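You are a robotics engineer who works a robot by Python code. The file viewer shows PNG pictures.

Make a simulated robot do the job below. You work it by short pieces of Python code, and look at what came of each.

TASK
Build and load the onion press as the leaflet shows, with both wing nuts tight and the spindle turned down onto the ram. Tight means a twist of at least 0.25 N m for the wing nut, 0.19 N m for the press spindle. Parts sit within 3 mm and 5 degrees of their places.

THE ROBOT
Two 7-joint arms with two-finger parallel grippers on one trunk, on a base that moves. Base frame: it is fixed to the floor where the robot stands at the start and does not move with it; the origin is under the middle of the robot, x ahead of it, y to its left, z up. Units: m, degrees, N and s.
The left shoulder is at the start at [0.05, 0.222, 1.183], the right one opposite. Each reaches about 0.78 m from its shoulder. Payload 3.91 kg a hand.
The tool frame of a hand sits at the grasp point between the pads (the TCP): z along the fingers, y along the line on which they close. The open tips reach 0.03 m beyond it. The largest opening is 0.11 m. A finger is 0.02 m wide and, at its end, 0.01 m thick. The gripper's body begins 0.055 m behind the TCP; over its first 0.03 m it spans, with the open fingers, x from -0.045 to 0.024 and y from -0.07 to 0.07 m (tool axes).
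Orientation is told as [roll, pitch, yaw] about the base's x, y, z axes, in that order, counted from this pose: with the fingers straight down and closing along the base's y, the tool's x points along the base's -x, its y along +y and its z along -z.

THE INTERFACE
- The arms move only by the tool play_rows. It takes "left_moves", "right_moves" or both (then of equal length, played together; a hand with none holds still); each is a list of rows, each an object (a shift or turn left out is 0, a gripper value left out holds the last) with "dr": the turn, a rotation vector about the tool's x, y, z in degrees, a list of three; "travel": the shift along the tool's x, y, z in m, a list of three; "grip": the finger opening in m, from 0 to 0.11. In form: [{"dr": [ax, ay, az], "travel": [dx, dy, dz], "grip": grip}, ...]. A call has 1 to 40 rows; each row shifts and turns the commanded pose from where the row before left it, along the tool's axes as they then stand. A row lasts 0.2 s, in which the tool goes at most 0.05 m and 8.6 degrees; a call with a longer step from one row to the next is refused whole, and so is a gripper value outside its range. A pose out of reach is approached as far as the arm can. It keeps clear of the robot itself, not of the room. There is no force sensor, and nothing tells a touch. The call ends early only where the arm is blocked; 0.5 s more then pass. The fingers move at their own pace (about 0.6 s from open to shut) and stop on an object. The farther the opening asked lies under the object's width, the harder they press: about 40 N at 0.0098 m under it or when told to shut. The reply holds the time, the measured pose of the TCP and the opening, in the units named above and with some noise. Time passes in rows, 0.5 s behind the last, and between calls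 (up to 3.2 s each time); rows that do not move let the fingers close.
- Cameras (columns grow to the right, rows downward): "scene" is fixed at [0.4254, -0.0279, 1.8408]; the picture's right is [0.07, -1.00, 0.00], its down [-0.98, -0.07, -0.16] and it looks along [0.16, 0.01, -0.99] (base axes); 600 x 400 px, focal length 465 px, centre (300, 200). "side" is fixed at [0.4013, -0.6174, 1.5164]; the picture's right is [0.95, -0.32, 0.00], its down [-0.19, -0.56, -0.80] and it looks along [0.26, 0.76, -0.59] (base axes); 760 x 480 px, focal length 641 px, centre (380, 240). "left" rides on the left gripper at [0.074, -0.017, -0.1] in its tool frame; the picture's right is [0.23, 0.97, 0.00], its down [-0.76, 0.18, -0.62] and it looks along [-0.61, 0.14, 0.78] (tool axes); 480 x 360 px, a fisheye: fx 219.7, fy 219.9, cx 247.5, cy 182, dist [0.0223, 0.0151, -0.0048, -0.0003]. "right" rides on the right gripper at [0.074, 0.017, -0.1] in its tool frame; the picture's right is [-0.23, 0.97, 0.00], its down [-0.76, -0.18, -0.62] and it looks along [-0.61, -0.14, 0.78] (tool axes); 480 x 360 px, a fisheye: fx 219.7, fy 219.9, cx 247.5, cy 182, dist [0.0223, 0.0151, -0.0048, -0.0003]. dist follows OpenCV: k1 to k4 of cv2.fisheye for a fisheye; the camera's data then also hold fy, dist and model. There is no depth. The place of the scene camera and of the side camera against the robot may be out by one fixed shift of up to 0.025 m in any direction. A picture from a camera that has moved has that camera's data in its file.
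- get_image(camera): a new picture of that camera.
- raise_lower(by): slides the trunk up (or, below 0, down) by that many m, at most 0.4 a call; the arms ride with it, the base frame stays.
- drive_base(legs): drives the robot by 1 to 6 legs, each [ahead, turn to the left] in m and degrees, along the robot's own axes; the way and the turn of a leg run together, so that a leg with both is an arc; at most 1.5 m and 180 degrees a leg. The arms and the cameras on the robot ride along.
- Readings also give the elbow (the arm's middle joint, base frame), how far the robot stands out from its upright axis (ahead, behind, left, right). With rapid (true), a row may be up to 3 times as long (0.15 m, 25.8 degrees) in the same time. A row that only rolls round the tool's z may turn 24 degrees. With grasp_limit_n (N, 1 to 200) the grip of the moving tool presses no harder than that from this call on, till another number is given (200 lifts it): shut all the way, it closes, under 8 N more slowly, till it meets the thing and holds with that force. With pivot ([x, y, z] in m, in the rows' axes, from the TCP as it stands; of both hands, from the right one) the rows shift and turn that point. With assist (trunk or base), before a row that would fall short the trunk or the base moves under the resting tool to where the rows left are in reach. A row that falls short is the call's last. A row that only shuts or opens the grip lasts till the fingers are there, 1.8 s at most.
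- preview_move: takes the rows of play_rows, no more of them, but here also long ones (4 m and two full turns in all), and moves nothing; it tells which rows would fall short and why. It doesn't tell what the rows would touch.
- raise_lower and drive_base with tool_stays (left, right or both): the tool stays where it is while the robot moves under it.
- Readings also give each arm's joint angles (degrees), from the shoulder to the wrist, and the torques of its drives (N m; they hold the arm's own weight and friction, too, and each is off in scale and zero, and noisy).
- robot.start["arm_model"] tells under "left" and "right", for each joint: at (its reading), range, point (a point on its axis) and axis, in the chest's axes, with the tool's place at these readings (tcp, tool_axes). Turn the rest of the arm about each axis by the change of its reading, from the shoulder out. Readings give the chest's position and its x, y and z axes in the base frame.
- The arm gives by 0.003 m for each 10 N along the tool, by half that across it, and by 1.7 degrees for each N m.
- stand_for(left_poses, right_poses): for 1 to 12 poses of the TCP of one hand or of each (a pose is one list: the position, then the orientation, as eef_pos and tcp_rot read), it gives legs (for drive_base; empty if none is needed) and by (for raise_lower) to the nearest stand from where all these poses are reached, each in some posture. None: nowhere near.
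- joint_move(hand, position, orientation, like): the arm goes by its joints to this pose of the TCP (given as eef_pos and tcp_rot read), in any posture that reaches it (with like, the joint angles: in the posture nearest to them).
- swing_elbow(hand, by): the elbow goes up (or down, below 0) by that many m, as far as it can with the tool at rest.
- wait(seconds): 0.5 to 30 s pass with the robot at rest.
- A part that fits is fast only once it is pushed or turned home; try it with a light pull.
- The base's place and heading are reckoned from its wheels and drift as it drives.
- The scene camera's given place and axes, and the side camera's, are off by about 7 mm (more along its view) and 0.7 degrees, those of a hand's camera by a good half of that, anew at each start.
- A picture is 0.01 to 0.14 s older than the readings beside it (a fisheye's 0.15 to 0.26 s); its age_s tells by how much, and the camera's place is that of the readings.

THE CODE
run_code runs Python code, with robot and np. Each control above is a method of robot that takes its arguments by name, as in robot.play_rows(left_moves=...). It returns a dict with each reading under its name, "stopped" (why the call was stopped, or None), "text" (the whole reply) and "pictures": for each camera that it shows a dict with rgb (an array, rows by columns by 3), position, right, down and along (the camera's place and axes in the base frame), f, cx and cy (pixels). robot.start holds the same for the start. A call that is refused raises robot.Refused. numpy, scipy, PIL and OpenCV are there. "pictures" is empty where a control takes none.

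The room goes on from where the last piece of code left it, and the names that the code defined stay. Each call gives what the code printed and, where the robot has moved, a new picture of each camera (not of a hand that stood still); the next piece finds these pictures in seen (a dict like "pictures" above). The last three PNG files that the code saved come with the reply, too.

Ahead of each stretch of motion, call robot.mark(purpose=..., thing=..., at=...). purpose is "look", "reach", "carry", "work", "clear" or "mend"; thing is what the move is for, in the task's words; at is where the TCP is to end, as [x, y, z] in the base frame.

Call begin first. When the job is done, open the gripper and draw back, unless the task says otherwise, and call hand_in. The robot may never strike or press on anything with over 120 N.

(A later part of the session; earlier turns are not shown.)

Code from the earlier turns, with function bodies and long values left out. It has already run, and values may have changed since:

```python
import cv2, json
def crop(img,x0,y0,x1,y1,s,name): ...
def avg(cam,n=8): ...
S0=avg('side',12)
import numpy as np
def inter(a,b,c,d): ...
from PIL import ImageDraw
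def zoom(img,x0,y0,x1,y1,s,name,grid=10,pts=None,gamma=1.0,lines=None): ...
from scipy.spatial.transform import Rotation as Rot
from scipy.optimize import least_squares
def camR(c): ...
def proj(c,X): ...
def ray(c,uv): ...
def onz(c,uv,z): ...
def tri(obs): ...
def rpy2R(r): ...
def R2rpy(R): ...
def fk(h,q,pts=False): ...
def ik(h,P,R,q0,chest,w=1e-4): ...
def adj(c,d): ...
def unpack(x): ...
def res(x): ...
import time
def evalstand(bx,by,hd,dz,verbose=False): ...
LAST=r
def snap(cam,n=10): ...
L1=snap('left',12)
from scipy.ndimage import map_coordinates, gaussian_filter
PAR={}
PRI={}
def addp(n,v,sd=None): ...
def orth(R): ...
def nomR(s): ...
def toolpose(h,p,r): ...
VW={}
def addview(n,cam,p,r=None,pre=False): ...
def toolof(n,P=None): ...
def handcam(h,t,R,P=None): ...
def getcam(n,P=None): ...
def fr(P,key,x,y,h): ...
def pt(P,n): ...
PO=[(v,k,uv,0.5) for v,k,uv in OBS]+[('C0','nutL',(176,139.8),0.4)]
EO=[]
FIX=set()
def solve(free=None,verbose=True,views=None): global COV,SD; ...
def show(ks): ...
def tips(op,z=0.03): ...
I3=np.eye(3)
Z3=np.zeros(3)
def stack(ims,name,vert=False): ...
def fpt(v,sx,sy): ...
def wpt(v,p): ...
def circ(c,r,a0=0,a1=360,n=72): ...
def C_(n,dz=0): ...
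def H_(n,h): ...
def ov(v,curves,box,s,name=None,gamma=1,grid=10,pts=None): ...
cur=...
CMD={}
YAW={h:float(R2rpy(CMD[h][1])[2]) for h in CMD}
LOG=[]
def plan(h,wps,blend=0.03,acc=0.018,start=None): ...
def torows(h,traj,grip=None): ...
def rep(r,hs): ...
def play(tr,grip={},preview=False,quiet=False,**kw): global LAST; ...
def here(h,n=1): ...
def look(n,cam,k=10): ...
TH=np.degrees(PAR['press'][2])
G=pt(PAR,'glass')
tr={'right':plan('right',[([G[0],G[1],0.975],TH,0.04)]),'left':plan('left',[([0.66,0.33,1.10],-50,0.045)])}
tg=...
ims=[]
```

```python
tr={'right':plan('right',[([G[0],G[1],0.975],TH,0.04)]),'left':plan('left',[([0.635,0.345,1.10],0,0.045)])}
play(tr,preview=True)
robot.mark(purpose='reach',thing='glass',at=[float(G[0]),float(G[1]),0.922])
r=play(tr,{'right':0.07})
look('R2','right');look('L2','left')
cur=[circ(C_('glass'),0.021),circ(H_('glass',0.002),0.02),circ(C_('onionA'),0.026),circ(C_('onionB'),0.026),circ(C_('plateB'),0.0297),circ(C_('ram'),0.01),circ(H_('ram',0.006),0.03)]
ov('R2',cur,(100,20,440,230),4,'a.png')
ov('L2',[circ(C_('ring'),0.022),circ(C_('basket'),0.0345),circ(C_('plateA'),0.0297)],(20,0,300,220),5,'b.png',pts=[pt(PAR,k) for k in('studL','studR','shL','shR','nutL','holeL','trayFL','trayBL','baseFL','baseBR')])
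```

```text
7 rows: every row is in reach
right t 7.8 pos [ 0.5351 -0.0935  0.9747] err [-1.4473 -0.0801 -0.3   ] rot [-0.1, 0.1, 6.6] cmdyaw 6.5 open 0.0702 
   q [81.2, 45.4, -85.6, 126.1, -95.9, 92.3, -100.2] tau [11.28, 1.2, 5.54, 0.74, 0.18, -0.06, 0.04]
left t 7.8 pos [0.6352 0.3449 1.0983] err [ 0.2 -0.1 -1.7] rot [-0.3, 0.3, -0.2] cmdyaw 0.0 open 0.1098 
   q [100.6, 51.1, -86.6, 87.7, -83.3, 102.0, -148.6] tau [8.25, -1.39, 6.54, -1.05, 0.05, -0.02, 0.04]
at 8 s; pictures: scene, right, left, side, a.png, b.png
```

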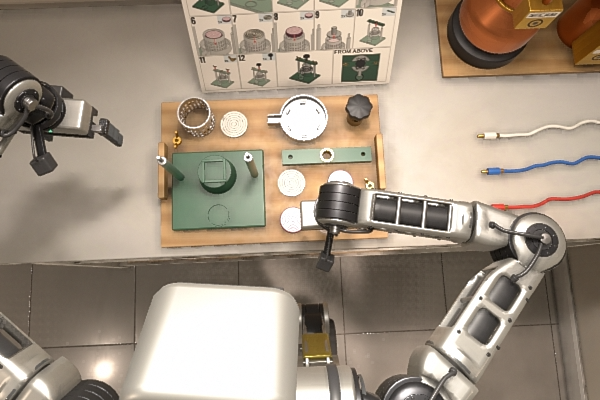

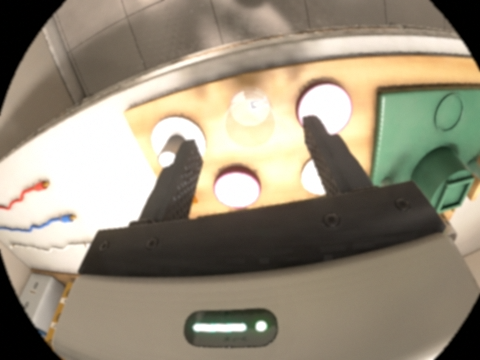

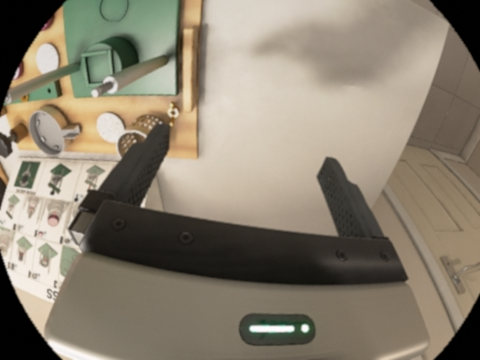

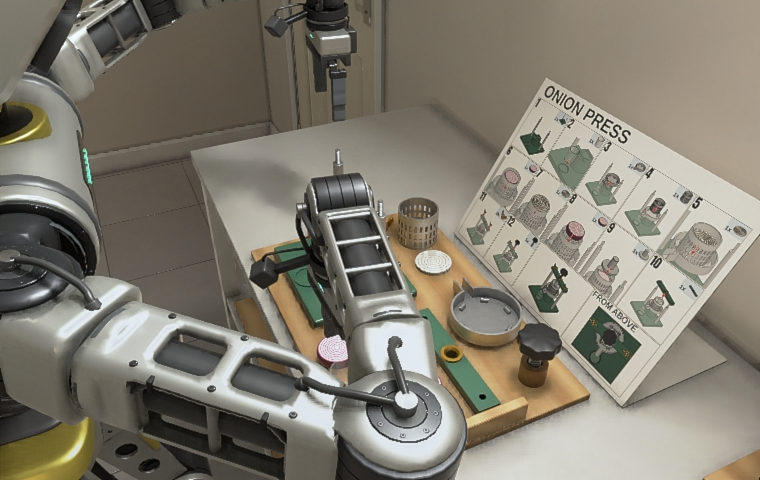

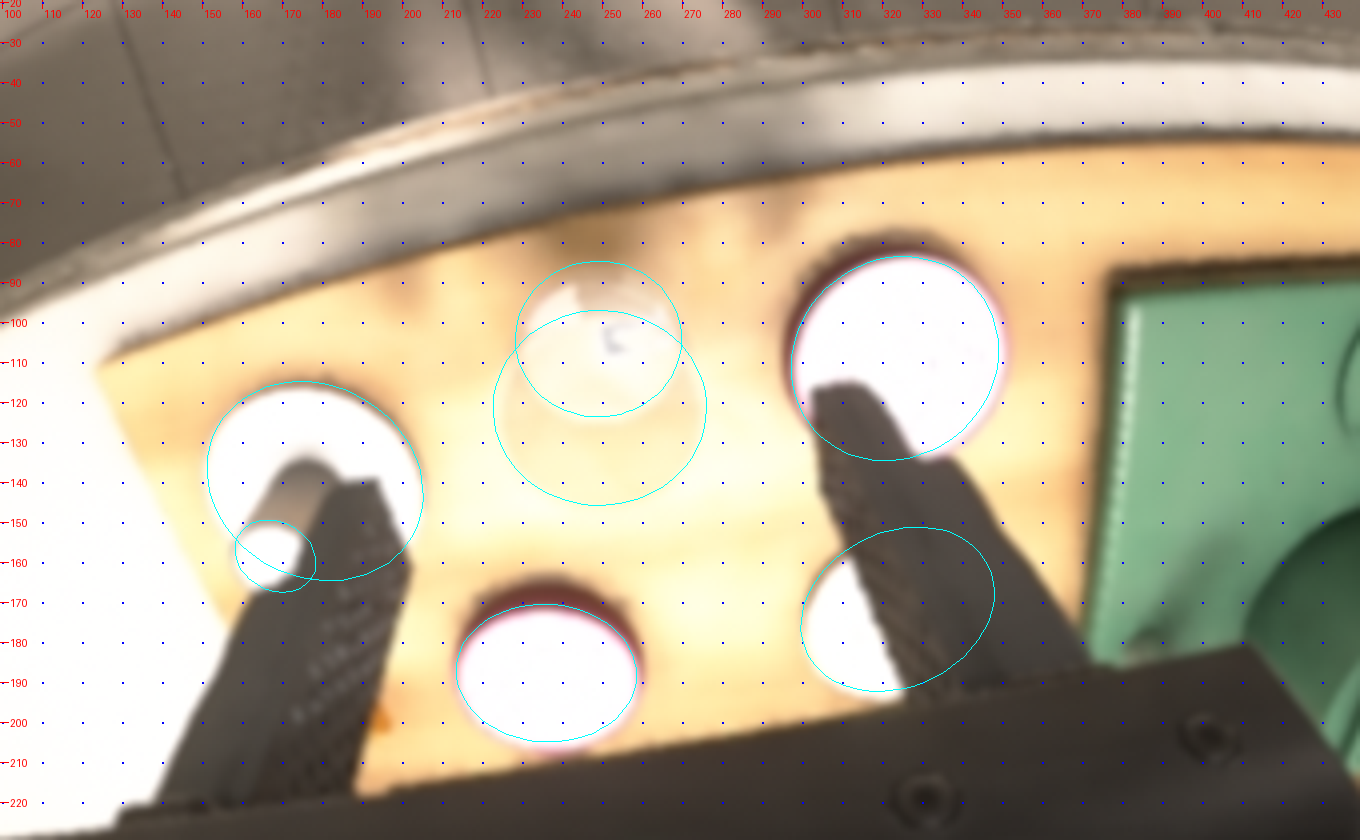

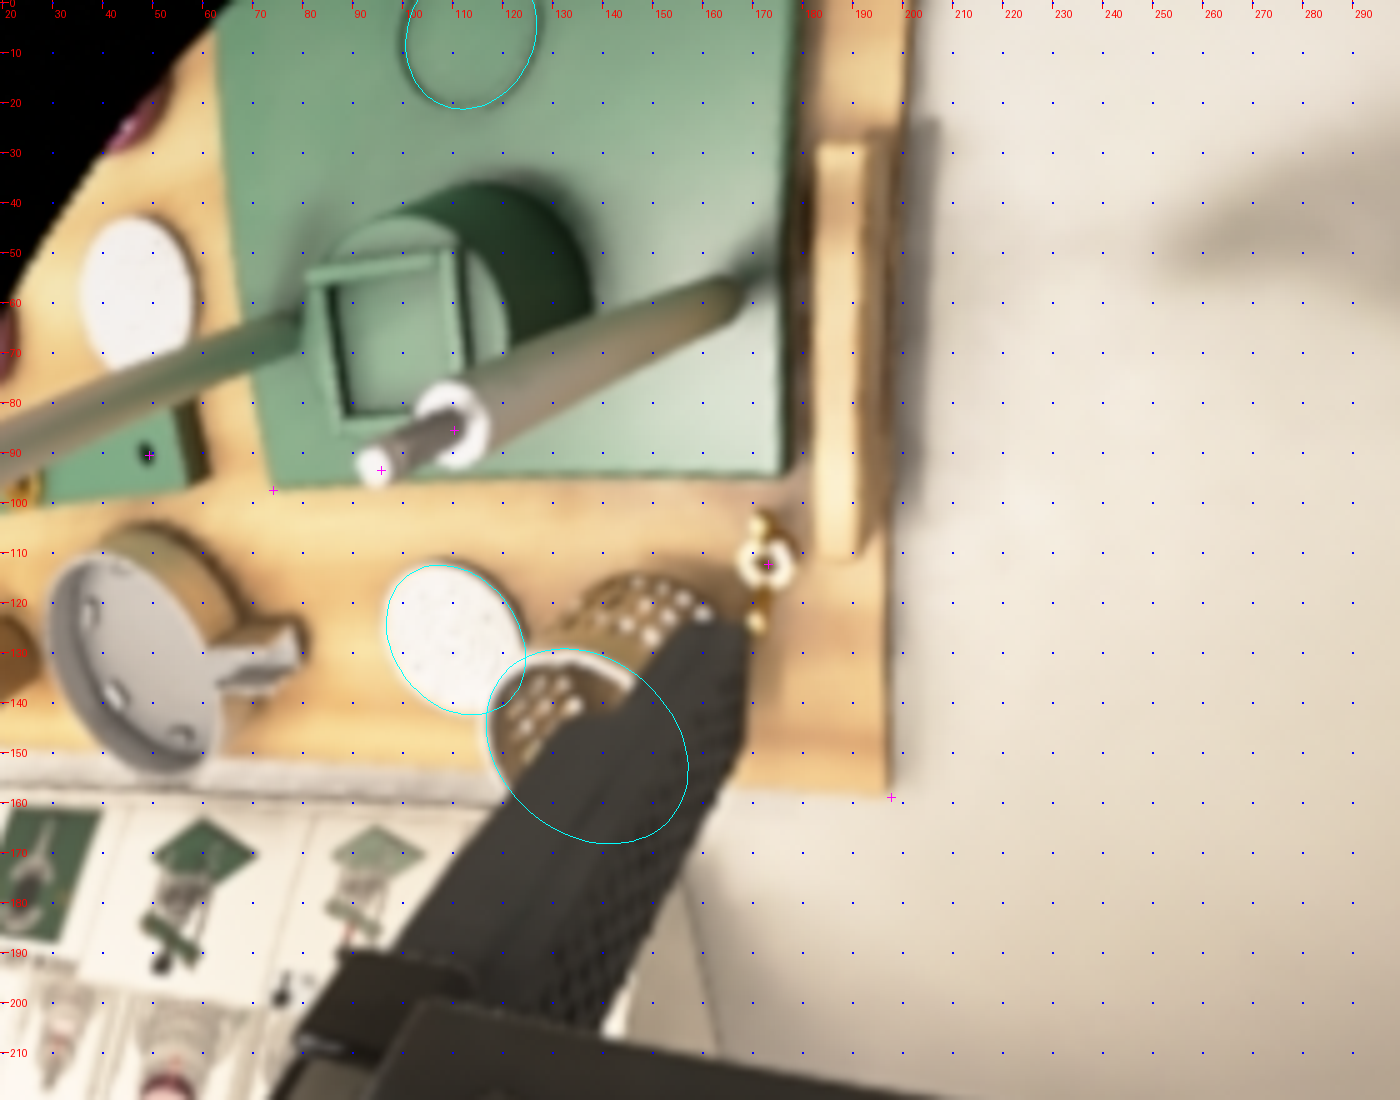

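```python
def gmask(v,op=None):
    cam,p,_=VW[v]; m=np.zeros(p['rgb'].shape[:2],np.uint8)
    if cam not in('left','right'): return m
    op=p.get('op',0.11) if op is None else op; c=handcam(cam,Z3,I3)
    for s in(-1,1):
        for z0,z1,t in((0.0,0.0305,0.011),(-0.03,0.009,0.018),(-0.056,-0.03,0.018)):
            q=np.array([[x,s*(op/2+y),z] for x in(-0.0105,0.0105) for y in(0,t) for z in np.linspace(z0,z1,4)])
            cv2.fillConvexPoly(m,cv2.convexHull(np.round(proj(c,q)).astype(np.int32)),1)
    poly=[(0,240),(100,225),(190,216),(330,195),(410,179),(480,170),(480,360),(0,360)] if cam=='right' else [(0,180),(90,188),(140,205),(250,224),(340,235),(390,237),(480,240),(480,360),(0,360)]
    cv2.fillPoly(m,[np.array(poly,np.int32)],1)
    yy,xx=np.mgrid[:360,:480]; m[np.hypot(xx-247.5,yy-182)>250]=1
    return cv2.dilate(m,np.ones((5,5),np.uint8))
def findedges(v,fn,w=2.5,mode='grad',ch=None,minG=3,mask=True):
    c=getcam(v); p=VW[v][1]; uv=proj(c,fn(PAR,c)); tg=np.gradient(uv,axis=0); tg/=np.linalg.norm(tg,axis=1)[:,None]+1e-12
    n=np.stack([tg[:,1],-tg[:,0]],1)
    if ((uv-uv.mean(0))*n).sum()<0: n=-n
    s=np.arange(-w-1,w+1.01,0.25); XY=uv[:,None,:]+s[None,:,None]*n[:,None,:]
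    img=p['fl'] if 'fl' in p else p['rgb'].astype(float)
    pr=np.stack([map_coordinates(img[...,k],[XY[...,1],XY[...,0]],order=3,mode='nearest') for k in range(3)],-1)
    if ch is not None: pr=(pr@np.array(ch,float))[...,None]
    pr=gaussian_filter(pr,(0,1.2,0),mode='nearest'); g=np.gradient(pr,0.25,axis=1)
    if mode=='grad': G_=np.linalg.norm(g,axis=-1)
    elif mode=='down': G_=-g.mean(-1)      # darker outwards
    elif mode=='up': G_=g.mean(-1)
    elif mode=='dark': G_=pr.mean(-1).max(1,keepdims=True)-pr.mean(-1)
    elif mode=='bright': G_=pr.mean(-1)-pr.mean(-1).min(1,keepdims=True)
    i=G_[:,4:-4].argmax(1)+4; ar=np.arange(len(i)); a,b,d=G_[ar,i-1],G_[ar,i],G_[ar,i+1]
    off=s[i]+0.25*np.clip(0.5*(a-d)/(a-2*b+d-1e-9),-1,1); e=uv+off[:,None]*n
    H,W=img.shape[:2]; ok=(b>minG)&(b>=a)&(b>=d)&(uv[:,0]>3)&(uv[:,0]<W-4)&(uv[:,1]>3)&(uv[:,1]<H-4)
    if mask:
        m=gmask(v); ii=np.clip(np.round(e).astype(int),0,[W-1,H-1]); ok&=m[ii[:,1],ii[:,0]]==0
    return e,n,ok,off
EN=[]
def addedge(v,name,fn,sig=0.7,bias=0.5,keep=None,**kw):
    e,n,ok,off=findedges(v,fn,**kw)
    if keep is not None: ok&=keep(e)
    for j in range(len(EN)-1,-1,-1):
        if EN[j]==(v,name): del EN[j]; del EO[j]
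    if ok.sum()<4: print(v,name,'no edge'); return
    k='b_%s_%s'%(v,name); addp(k,0,bias); e,n=e[ok],n[ok]
    EO.append((v,fn,e,n,sig,ok,k)); EN.append((v,name))
def solve(free=None,verbose=True,views=None,iters=6):
    po=[o for o in PO if views is None or o[0] in views]; eo=[o for o in EO if views is None or o[0] in views]
    class Rec(dict):
        def __getitem__(s,k): s.used.add(k); return dict.__getitem__(s,k)
    blocks=[]
    for o in po:
        blocks.append((o[0],lambda P,c,o=o:(proj(c,pt(P,o[1]) if isinstance(o[1],str) else o[1](P))[0]-o[2])/o[3]))
    for o in eo:
        blocks.append((o[0],lambda P,c,o=o:(((proj(c,o[1](P,c)[o[5]])-o[2])*o[3]).sum(1)+P[o[6]][0])/o[4]))
    for f in XO: blocks.append(('C0',lambda P,c,f=f:np.atleast_1d(f(P))))
    deps=[];vdep={}
    for v in set(b[0] for b in blocks):
        R_=Rec(PAR); R_.used=set(); getcam(v,R_); vdep[v]=R_.used
    cc={v:getcam(v) for v in vdep}
    for v,f in blocks:
        R_=Rec(PAR); R_.used=set(); f(R_,cc[v]); deps.append(R_.used|vdep[v])
    used=set().union(*deps)
    keys=[k for k in PAR if k in used and (free is None or k in free or (k[:2]=='b_' and views is not None)) and k not in FIX]
    sl={};i=0
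    for k in keys: sl[k]=slice(i,i+len(PAR[k])); i+=len(PAR[k])
    for it in range(iters):
        cc={v:getcam(v) for v in vdep}
        r0=[f(PAR,cc[v]) for v,f in blocks]; off=np.cumsum([0]+[len(r) for r in r0]); r=np.concatenate(r0)
        J=np.zeros((len(r),i))
        for k in keys:
            bs=[b for b in range(len(blocks)) if k in deps[b]]
            for j in range(len(PAR[k])):
                P=dict(PAR); P[k]=PAR[k].copy(); P[k][j]+=1e-5
                c2={v:(getcam(v,P) if k in vdep[v] else cc[v]) for v in set(blocks[b][0] for b in bs)}
                for b in bs: J[off[b]:off[b+1],sl[k].start+j]=(blocks[b][1](P,c2[blocks[b][0]])-r0[b])/1e-5
        w=1/np.sqrt(1+(r/1.5)**2)
        x=np.concatenate([PAR[k] for k in keys]); m=np.concatenate([PRI[k][0] for k in keys]); sd=np.concatenate([PRI[k][1] for k in keys])
        Jw=J*w[:,None]; H=Jw.T@Jw+np.diag(1/sd**2); dx=-np.linalg.solve(H,Jw.T@(r*w)+(x-m)/sd**2)
        for k in keys: PAR[k]=PAR[k]+dx[sl[k]]
        if max(np.abs(dx[sl[k]]).max() for k in keys if k[:2]!='b_')<4e-5: break
    cov=np.linalg.inv(H); s_=np.sqrt(np.diag(cov))
    SD.update({k:s_[sl[k]] for k in keys})
    if verbose: print('rms',np.sqrt((r**2).mean()).round(2),'n',len(r),'it',it)
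XO=[]
def showe(v,box,s,name=None,gamma=1,extra=[],grid=10):
    c=getcam(v); es=[o for o in EO if o[0]==v]
    im=zoom(VW[v][1],*box,s,None,lines=[proj(c,o[1](PAR,c)) for o in es]+[proj(c,k) for k in extra],gamma=gamma,grid=grid); d=ImageDraw.Draw(im)
    for o in es:
        for u,w in o[2]:
            X_,Y_=(u-box[0]+.5)*s,(w-box[1]+.5)*s; d.ellipse([X_-1.5,Y_-1.5,X_+1.5,Y_+1.5],fill=(255,0,0))
    if name: im.save(name)
    return im
def look(n,cam,k=10):
    p=snap(cam,k)
    if cam in('left','right'): p['op']=LAST[cam+'_opening']
    addview(n,cam,p,LAST); return p
VW['R2'][1]['op']=0.07
for k,v in dict(rplate=0.0297,ronion=0.0262,rram=0.0298,rpan=0.0503,rbask=0.0345,rbaskin=0.031,rring=0.022,rglass=0.021,hramd=0.007,rstem=0.0105).items(): addp(k,v,0.002)
def cf(n,r,a0=0,a1=355,N=48): return lambda P,c=None:circ(pt(P,n),P[r][0],a0,a1,N)
def ramd(P,c=None): q=pt(P,'ram').copy(); q[2]=P['zt'][0]+P['hramd'][0]; return circ(q,P['rram'][0],0,355,48)
for v in('C0','S0','L1','R1','R2','L2'):
    for n in('plateA','plateB'):
        if (v,n) not in(('R1','plateA'),('R2','plateA')): addedge(v,n,cf(n,'rplate'),mode='down',ch=[0,0,1],w=2,minG=8)
    for n in('onionA','onionB'):
        if v!='L2': addedge(v,n,cf(n,'ronion'),mode='down',ch=[0,0,1] if v!='S0' else [0,1,0],w=2,minG=8)
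    if v!='L2': addedge(v,'ramd',ramd,mode='down',ch=[0,0,1],w=2,minG=8)
    addedge(v,'ring',cf('ring','rring'),mode='dark',w=2,minG=6,bias=0.2)
for k,uv in dict(studL=(94.3,92.8),shL=(109.7,84.4),nutL=(172.7,112),holeL=(48.7,90),trayBL=(197.3,158.5),baseBR=(74,97.3)).items(): PO.append(('L2',k,uv,0.5))
t=time.time(); solve(); print(time.time()-t); show([k for k in PAR if k[:2] not in('v_','b_')]); print({k:PAR[k].round(2)[0] for k in PAR if k[:2]=='b_'})
showe('R2',(100,50,470,230),4,'a.png',extra=[circ(C_('glass'),0.021),circ(H_('glass',0.003),0.02)]); showe('L1',(35,10,305,210),5,'b.png')
```

```text
rms 0.41 n 1521 it 4
0.997276782989502
shift [ 0.0021 -0.0084  0.0083] +- [0.0033 0.0035 0.0038]
cam_scene [ 0.0007  0.0007 -0.0013 -0.0039  0.011   0.001 ] +- [0.0033 0.0031 0.0038 0.0026 0.0026 0.0015]
cam_side [ 0.0008 -0.0004  0.0001 -0.0044 -0.0014 -0.0061] +- [0.003  0.0032 0.0039 0.0018 0.0019 0.0014]
cam_left [-0.     -0.002  -0.001  -0.0012  0.0024  0.0061] +- [0.0003 0.0004 0.0008 0.0017 0.0016 0.0012]
cam_right [-0.003   0.0041  0.0069 -0.0044  0.0054 -0.0019] +- [0.0003 0.0004 0.0008 0.002  0.0018 0.0013]
odo [0.002  0.0009 0.0027] +- [0.0007 0.0014 0.0022]
press [0.6242 0.1423 0.1133] +- [0.0005 0.0004 0.0027]
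half [0.0781] +- [0.0002]
zt [0.8684] +- [0.0012]
hsh [0.1586] +- [0.001]
hstud [0.1817] +- [0.0009]
hbase [0.0157] +- [0.0008]
ringx [-0.0843] +- [0.0004]
barp [ 0.685  -0.0856  0.115 ] +- [0.0007 0.0005 0.0045]
hbar [0.0174] +- [0.0009]
hbush [0.0218] +- [0.0011]
hplate [0.0089] +- [0.0008]
honion [0.0145] +- [0.0008]
plateA [0.7425 0.12  ] +- [0.0007 0.0005]
plateB [ 0.622  -0.0143] +- [0.0006 0.0004]
onionA [ 0.5423 -0.0231] +- [0.0005 0.0003]
onionB [ 0.6292 -0.118 ] +- [0.0006 0.0004]
trayFL [0.4664 0.2489] +- [0.0007 0.0008]
trayFR [ 0.5209 -0.2252] +- [0.0008 0.0008]
trayBL [0.782  0.2861] +- [0.0012 0.0008]
trayBR [ 0.8369 -0.1901] +- [0.0013 0.0009]
baseFL [0.5029 0.2247] +- [0.0007 0.0006]
baseFR [0.5255 0.0335] +- [0.0007 0.0006]
baseBR [0.6879 0.0522] +- [0.0008 0.0008]
knob [ 0.777  -0.1413  0.076 ] +- [0.0012 0.001  0.0016]
basket [0.7433 0.1962 0.0623] +- [0.0011 0.0009 0.0015]
pan [ 0.7622 -0.0301  0.0274] +- [0.0012 0.0012 0.0017]
ram [ 0.5649 -0.1719  0.0398] +- [0.0006 0.0005 0.001 ]
glass [ 0.5364 -0.0931  0.0458] +- [0.0008 0.0007 0.0011]
nutR [ 0.6272 -0.1815  0.0115] +- [0.0008 0.0007 0.0011]
nutL [0.696  0.2394] +- [0.0009 0.0007]
fing [0.0094 0.0553 0.0298] +- [0.0001 0.0003 0.0005]
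rplate [0.0294] +- [0.0003]
ronion [0.0258] +- [0.0002]
rram [0.0297] +- [0.0003]
rpan [0.0503] +- None
rbask [0.0345] +- None
rbaskin [0.031] +- None
rring [0.0222] +- [0.0002]
rglass [0.021] +- None
hramd [0.0072] +- [0.0008]
rstem [0.0105] +- None
{'b_C0_plateA': np.float64(0.05), 'b_C0_plateB': np.float64(0.06), 'b_C0_onionA': np.float64(0.09), 'b_C0_onionB': np.float64(0.38), 'b_C0_ramd': np.float64(0.15), 'b_C0_ring': np.float64(-0.19), 'b_S0_plateA': np.float64(0.13), 'b_S0_plateB': np.float64(0.14), 'b_S0_onionA': np.float64(-0.28), 'b_S0_onionB': np.float64(-0.25), 'b_S0_ramd': np.float64(-0.06), 'b_S0_ring': np.float64(0.15), 'b_L1_plateA': np.float64(0.06), 'b_L1_plateB': np.float64(0.05), 'b_L1_onionA': np.float64(0.06), 'b_L1_onionB': np.float64(-0.02), 'b_L1_ramd': np.float64(-0.28), 'b_L1_ring': np.float64(-0.12), 'b_R1_plateB': np.float64(0.3), 'b_R1_onionA': np.float64(0.3), 'b_R1_onionB': np.float64(0.18), 'b_R1_ramd': np.float64(0.42), 'b_R1_ring': np.float64(0.1), 'b_R2_plateB': np.float64(0.03), 'b_R2_onionA': np.float64(0.4), 'b_R2_onionB': np.float64(0.06), 'b_R2_ramd': np.float64(0.05), 'b_R2_ring': np.float64(-0.06), 'b_L2_plateA': np.float64(0.13), 'b_L2_plateB': np.float64(0.17), 'b_L2_ring': np.float64(0.19)}
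at 8 s; pictures: a.png, b.png
```

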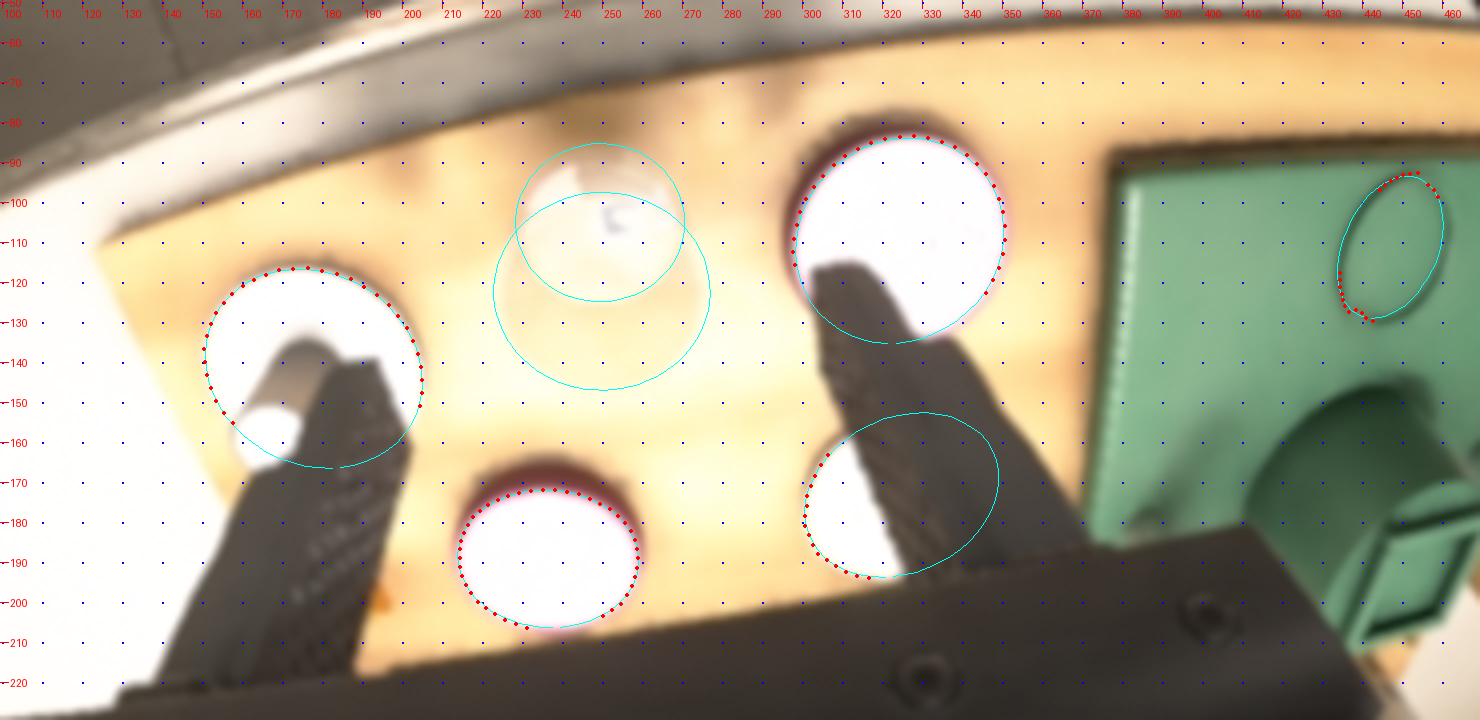

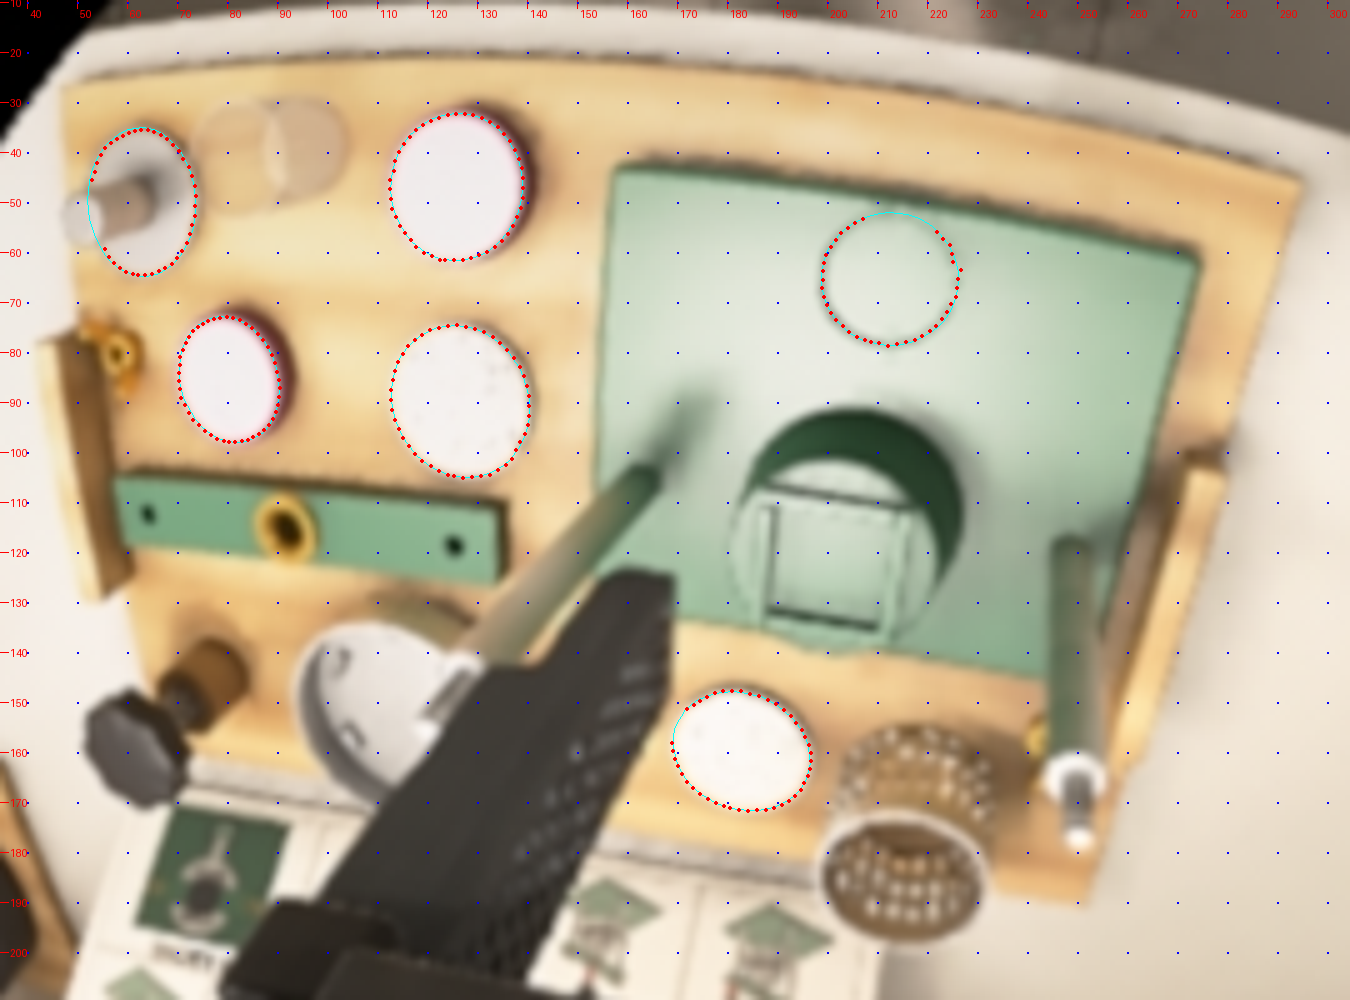

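```python
G=pt(PAR,'glass')
robot.mark(purpose='reach',thing='glass',at=[float(G[0]),float(G[1]),0.922])
t1=plan('right',[([G[0]+0.0005,G[1],0.922],TH,0.025)])
r=play({'right':np.vstack([t1,t1[-1:]])},{'right':{len(t1):0.0}},grasp_limit_n=12)
look('R3','right')
if 0.036<r['right_opening']<0.046:
    Rg=pt(PAR,'ring'); robot.mark(purpose='carry',thing='glass',at=[float(Rg[0]),float(Rg[1]),0.935])
    tr={'right':plan('right',[([G[0],G[1],0.968],TH,0.03),([Rg[0],Rg[1],0.968],TH,0.045),([Rg[0],Rg[1],0.944],TH,0.02)],blend=0.025)}
    r=play(tr); look('R4','right'); look('L4','left')
    gt=CMD['right'][0]+[0,0,0.9142-0.922]
    ov('R4',[circ(pt(PAR,'ring'),0.0222),circ(gt,0.021),circ(gt-[0,0,0.043],0.02)],(170,60,330,220),7,'a.png')
    ov('R3',[circ(C_('glass'),0.021),circ(H_('glass',0.003),0.02)],(170,60,330,220),7,'b.png')
```

```text
right t 11.0 pos [ 0.5373 -0.0933  0.9216] err [ 0.4101 -0.1526 -0.4   ] rot [-0.1, 0.1, 6.6] cmdyaw 6.5 open 0.0426 
   q [75.1, 44.9, -90.0, 123.9, -104.5, 87.3, -101.3] tau [11.1, 0.85, 5.53, 1.38, 0.14, -0.05, 0.02]
right t 13.3 pos [0.5404 0.1334 0.9438] err [-0.0497  0.6834 -0.2   ] rot [0.0, 0.0, 6.5] cmdyaw 6.5 open 0.0186 
   q [79.2, 0.2, -89.0, 89.3, -100.7, 90.8, -91.4] tau [12.54, -0.93, 6.09, 1.36, 0.14, -0.23, 0.05]
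at 14 s; pictures: scene, right, side, a.png, b.png
```

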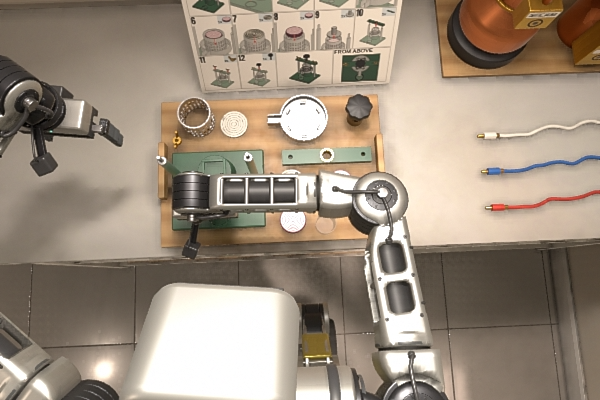

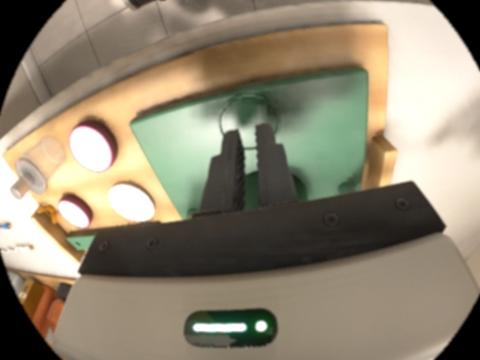

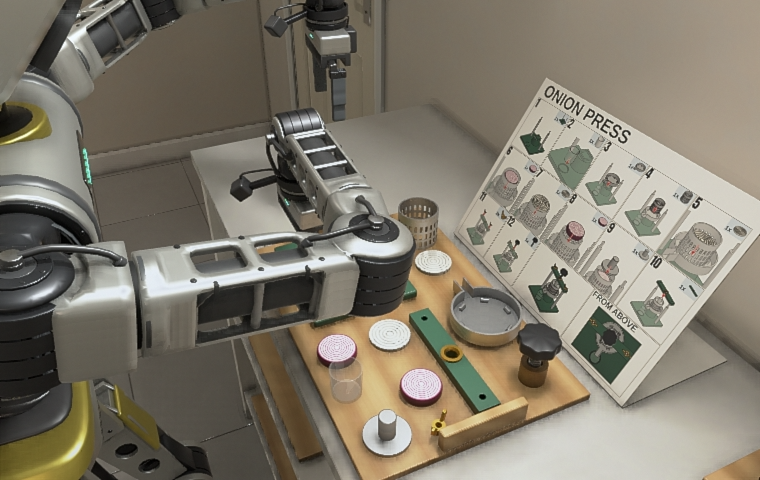

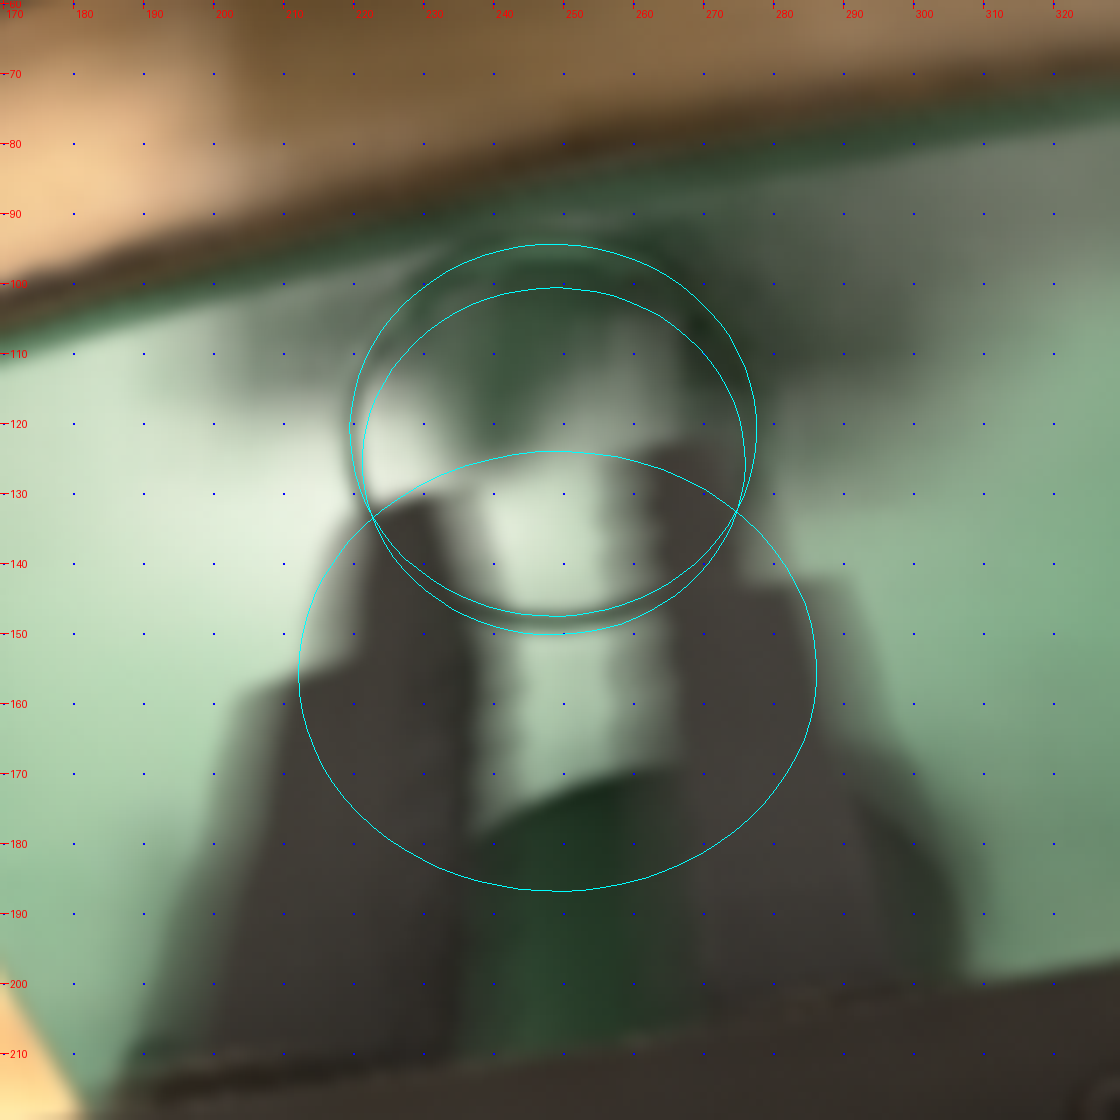

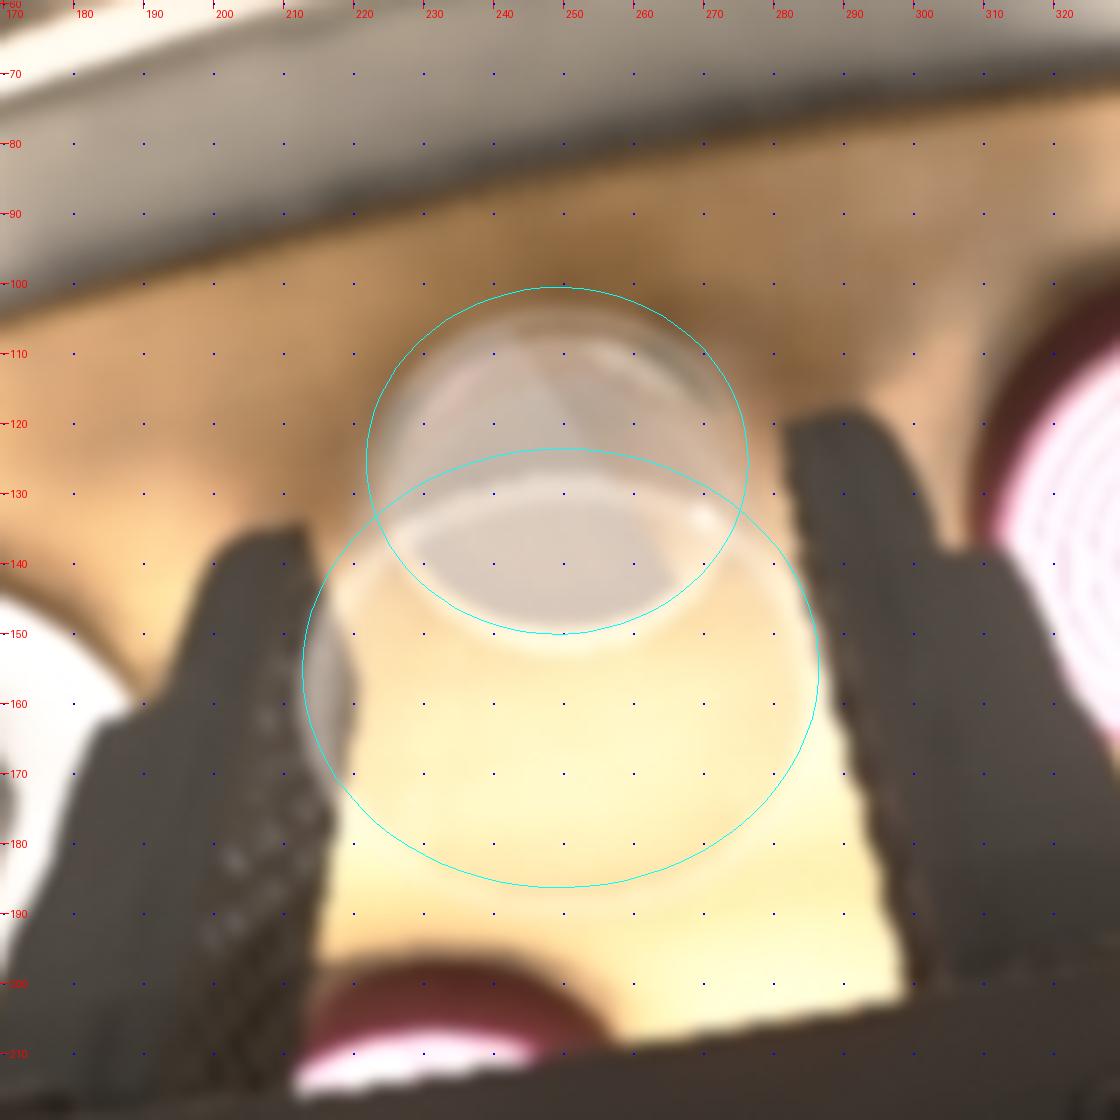

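```python
look('S4','side',6); look('C4','scene',6); look('R4b','right',6)
cur=[circ(C_('glass'),0.021),circ(H_('glass',0.003),0.02)]
a=ov('S0',[],(320,350,372,412),12); b=ov('S4',[],(320,350,372,412),12)
stack([a,b],'a.png')
stack([ov('C0',[],(308,205,345,240),14,gamma=3),ov('C4',[],(308,205,345,240),14,gamma=3)],'b.png')
ov('R4b',[circ(pt(PAR,'ring'),0.0222)],(170,60,330,220),7,'c.png')
for r_,c in LOG: print(r_['time_s'],r_['right_opening'],r_['text'][-200:].replace('\n',' | '))
```

```text
7.8 0.0702  y, heading: [0.1811, 0.0113, 6.3] | stands out: [0.532, 0.293, 0.505, 0.481] | chest position: [0.1851, 0.0101, 1.1889] | chest axes: [[0.9945, 0.1051, 0.0002], [-0.1051, 0.9945, 0.0], [-0.0002, 0.0, 1.0]]
11.0 0.0426 obot x, y, heading: [0.1811, 0.0113, 6.3] | stands out: [0.532, 0.293, 0.505, 0.477] | chest position: [0.1853, 0.0101, 1.1889] | chest axes: [[0.9945, 0.1051, 0.0], [-0.1051, 0.9945, 0.0], [0.0, 0.0, 1.0]]
13.3 0.0186  x, y, heading: [0.1811, 0.0113, 6.3] | stands out: [0.532, 0.293, 0.505, 0.293] | chest position: [0.1852, 0.0102, 1.189] | chest axes: [[0.9945, 0.105, 0.0], [-0.105, 0.9945, -0.0001], [0.0, 0.0001, 1.0]]
at 14 s; pictures: a.png, b.png, c.png
```

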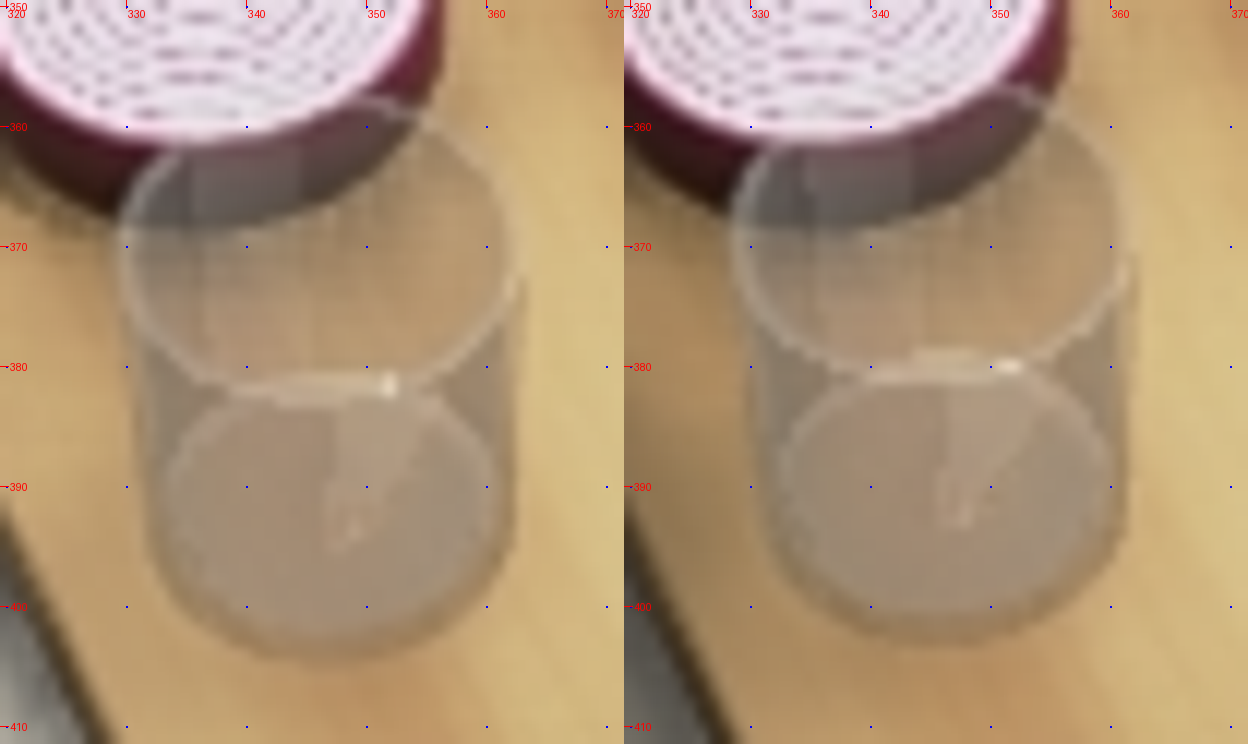

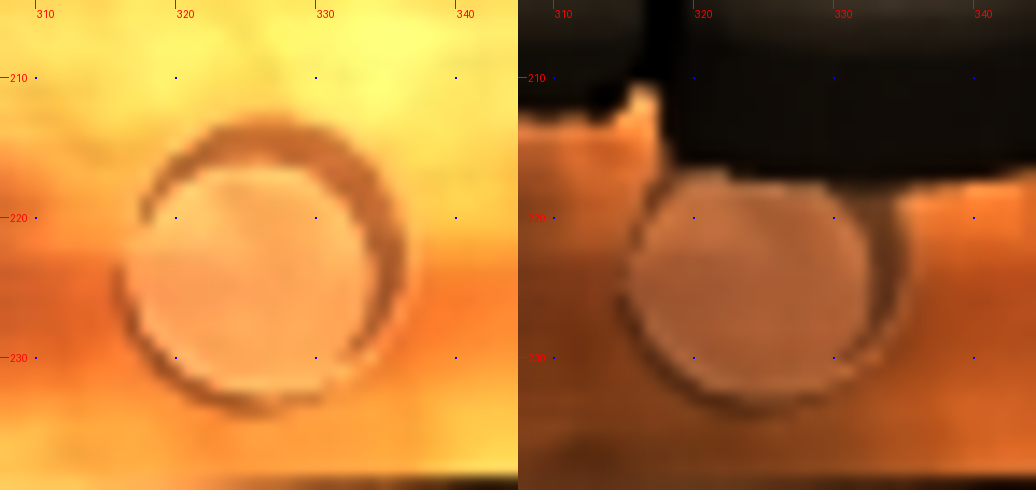

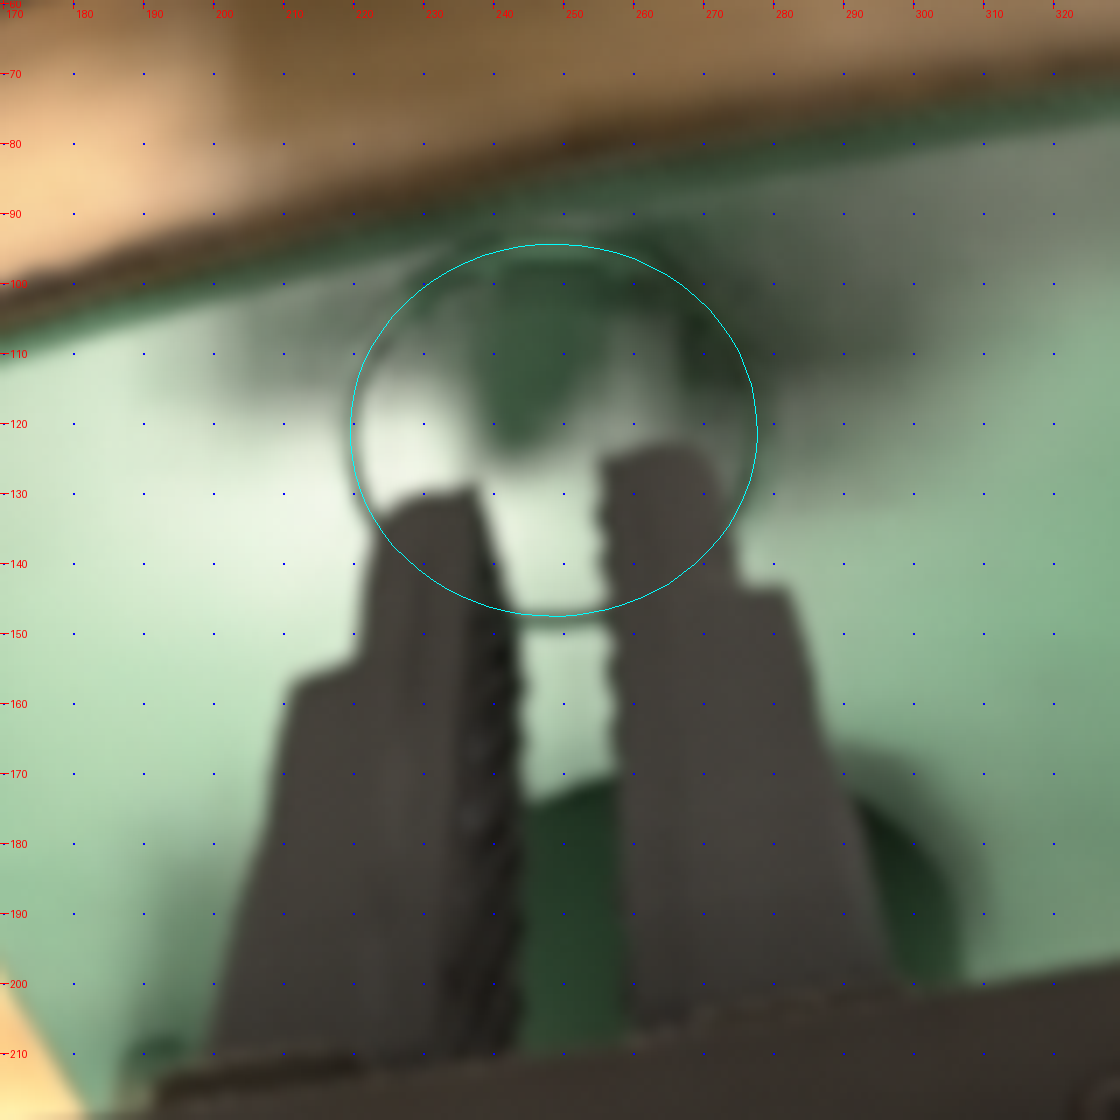

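```python
VW['R4b'][1]['op']=0.013
v='R4b'
for n in('onionA','onionB'): addedge(v,n,cf(n,'ronion'),mode='down',ch=[0,0,1],w=2.5,minG=8)
addedge(v,'plateB',cf('plateB','rplate'),mode='down',ch=[0,0,1],w=2.5,minG=8)
for k in('R1','R2','L2','L1','C0','S0'):
    j=EN.index((k,'ring')); o=list(EO[j]); o[4]=2.0; EO[j]=tuple(o)
solve(); show(['press','ringx','zt','hplate','honion','hbase','cam_right','v_R4b'])
# shift of the glass between the two side pictures
a=cv2.cvtColor(S0['rgb'],cv2.COLOR_RGB2GRAY).astype(np.float32); b=cv2.cvtColor(VW['S4'][1]['rgb'],cv2.COLOR_RGB2GRAY).astype(np.float32)
hp=lambda i:i-gaussian_filter(i,3)
a,b=hp(a),hp(b); yy,xx=np.mgrid[373:408,326:366]
f=lambda d:(map_coordinates(b,[yy+d[1],xx+d[0]],order=3)-a[yy,xx]).ravel()
d=least_squares(f,[-1,-1.5]).x; cs=getcam('S0'); g0=H_('glass',0.02); dG=onz(cs,proj(cs,g0)[0]+d,g0[2])-g0; print(d,dG)
t3,_=toolof('R3'); print('R3 tool',t3)
gl=lambda d_:[circ(C_('glass')+d_,0.0205),circ(H_('glass',0.003)+d_,0.0195)]
stack([ov('R3',gl(np.array([0.0018,0,0])),(200,90,300,200),7),ov('S4',gl(dG+np.array([0.0018,0,0])),(320,350,372,412),12)],'a.png')
showe('R4b',(0,10,420,260),3,'b.png',extra=[circ(pt(PAR,'ring'),0.0222)]+gl(dG))
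```

```text
rms 0.38 n 1644 it 2
press [0.6244 0.1422 0.114 ] +- [0.0005 0.0004 0.0028]
ringx [-0.0845] +- [0.0004]
zt [0.8681] +- [0.0011]
hplate [0.0086] +- [0.0007]
honion [0.0146] +- [0.0008]
hbase [0.0156] +- [0.0008]
cam_right [-0.0029  0.004   0.0067 -0.0049  0.0045 -0.0016] +- [0.0003 0.0004 0.0008 0.0018 0.0016 0.0012]
v_R4b [-0.0001 -0.0001  0.0003 -0.0003 -0.0004 -0.0006] +- [0.0003 0.0003 0.0004 0.0011 0.0011 0.0011]
[-0.8446 -1.5415] [-0.0003  0.0028  0.    ]
R3 tool [ 0.5363 -0.0929  0.9222]
at 14 s; pictures: a.png, b.png
```

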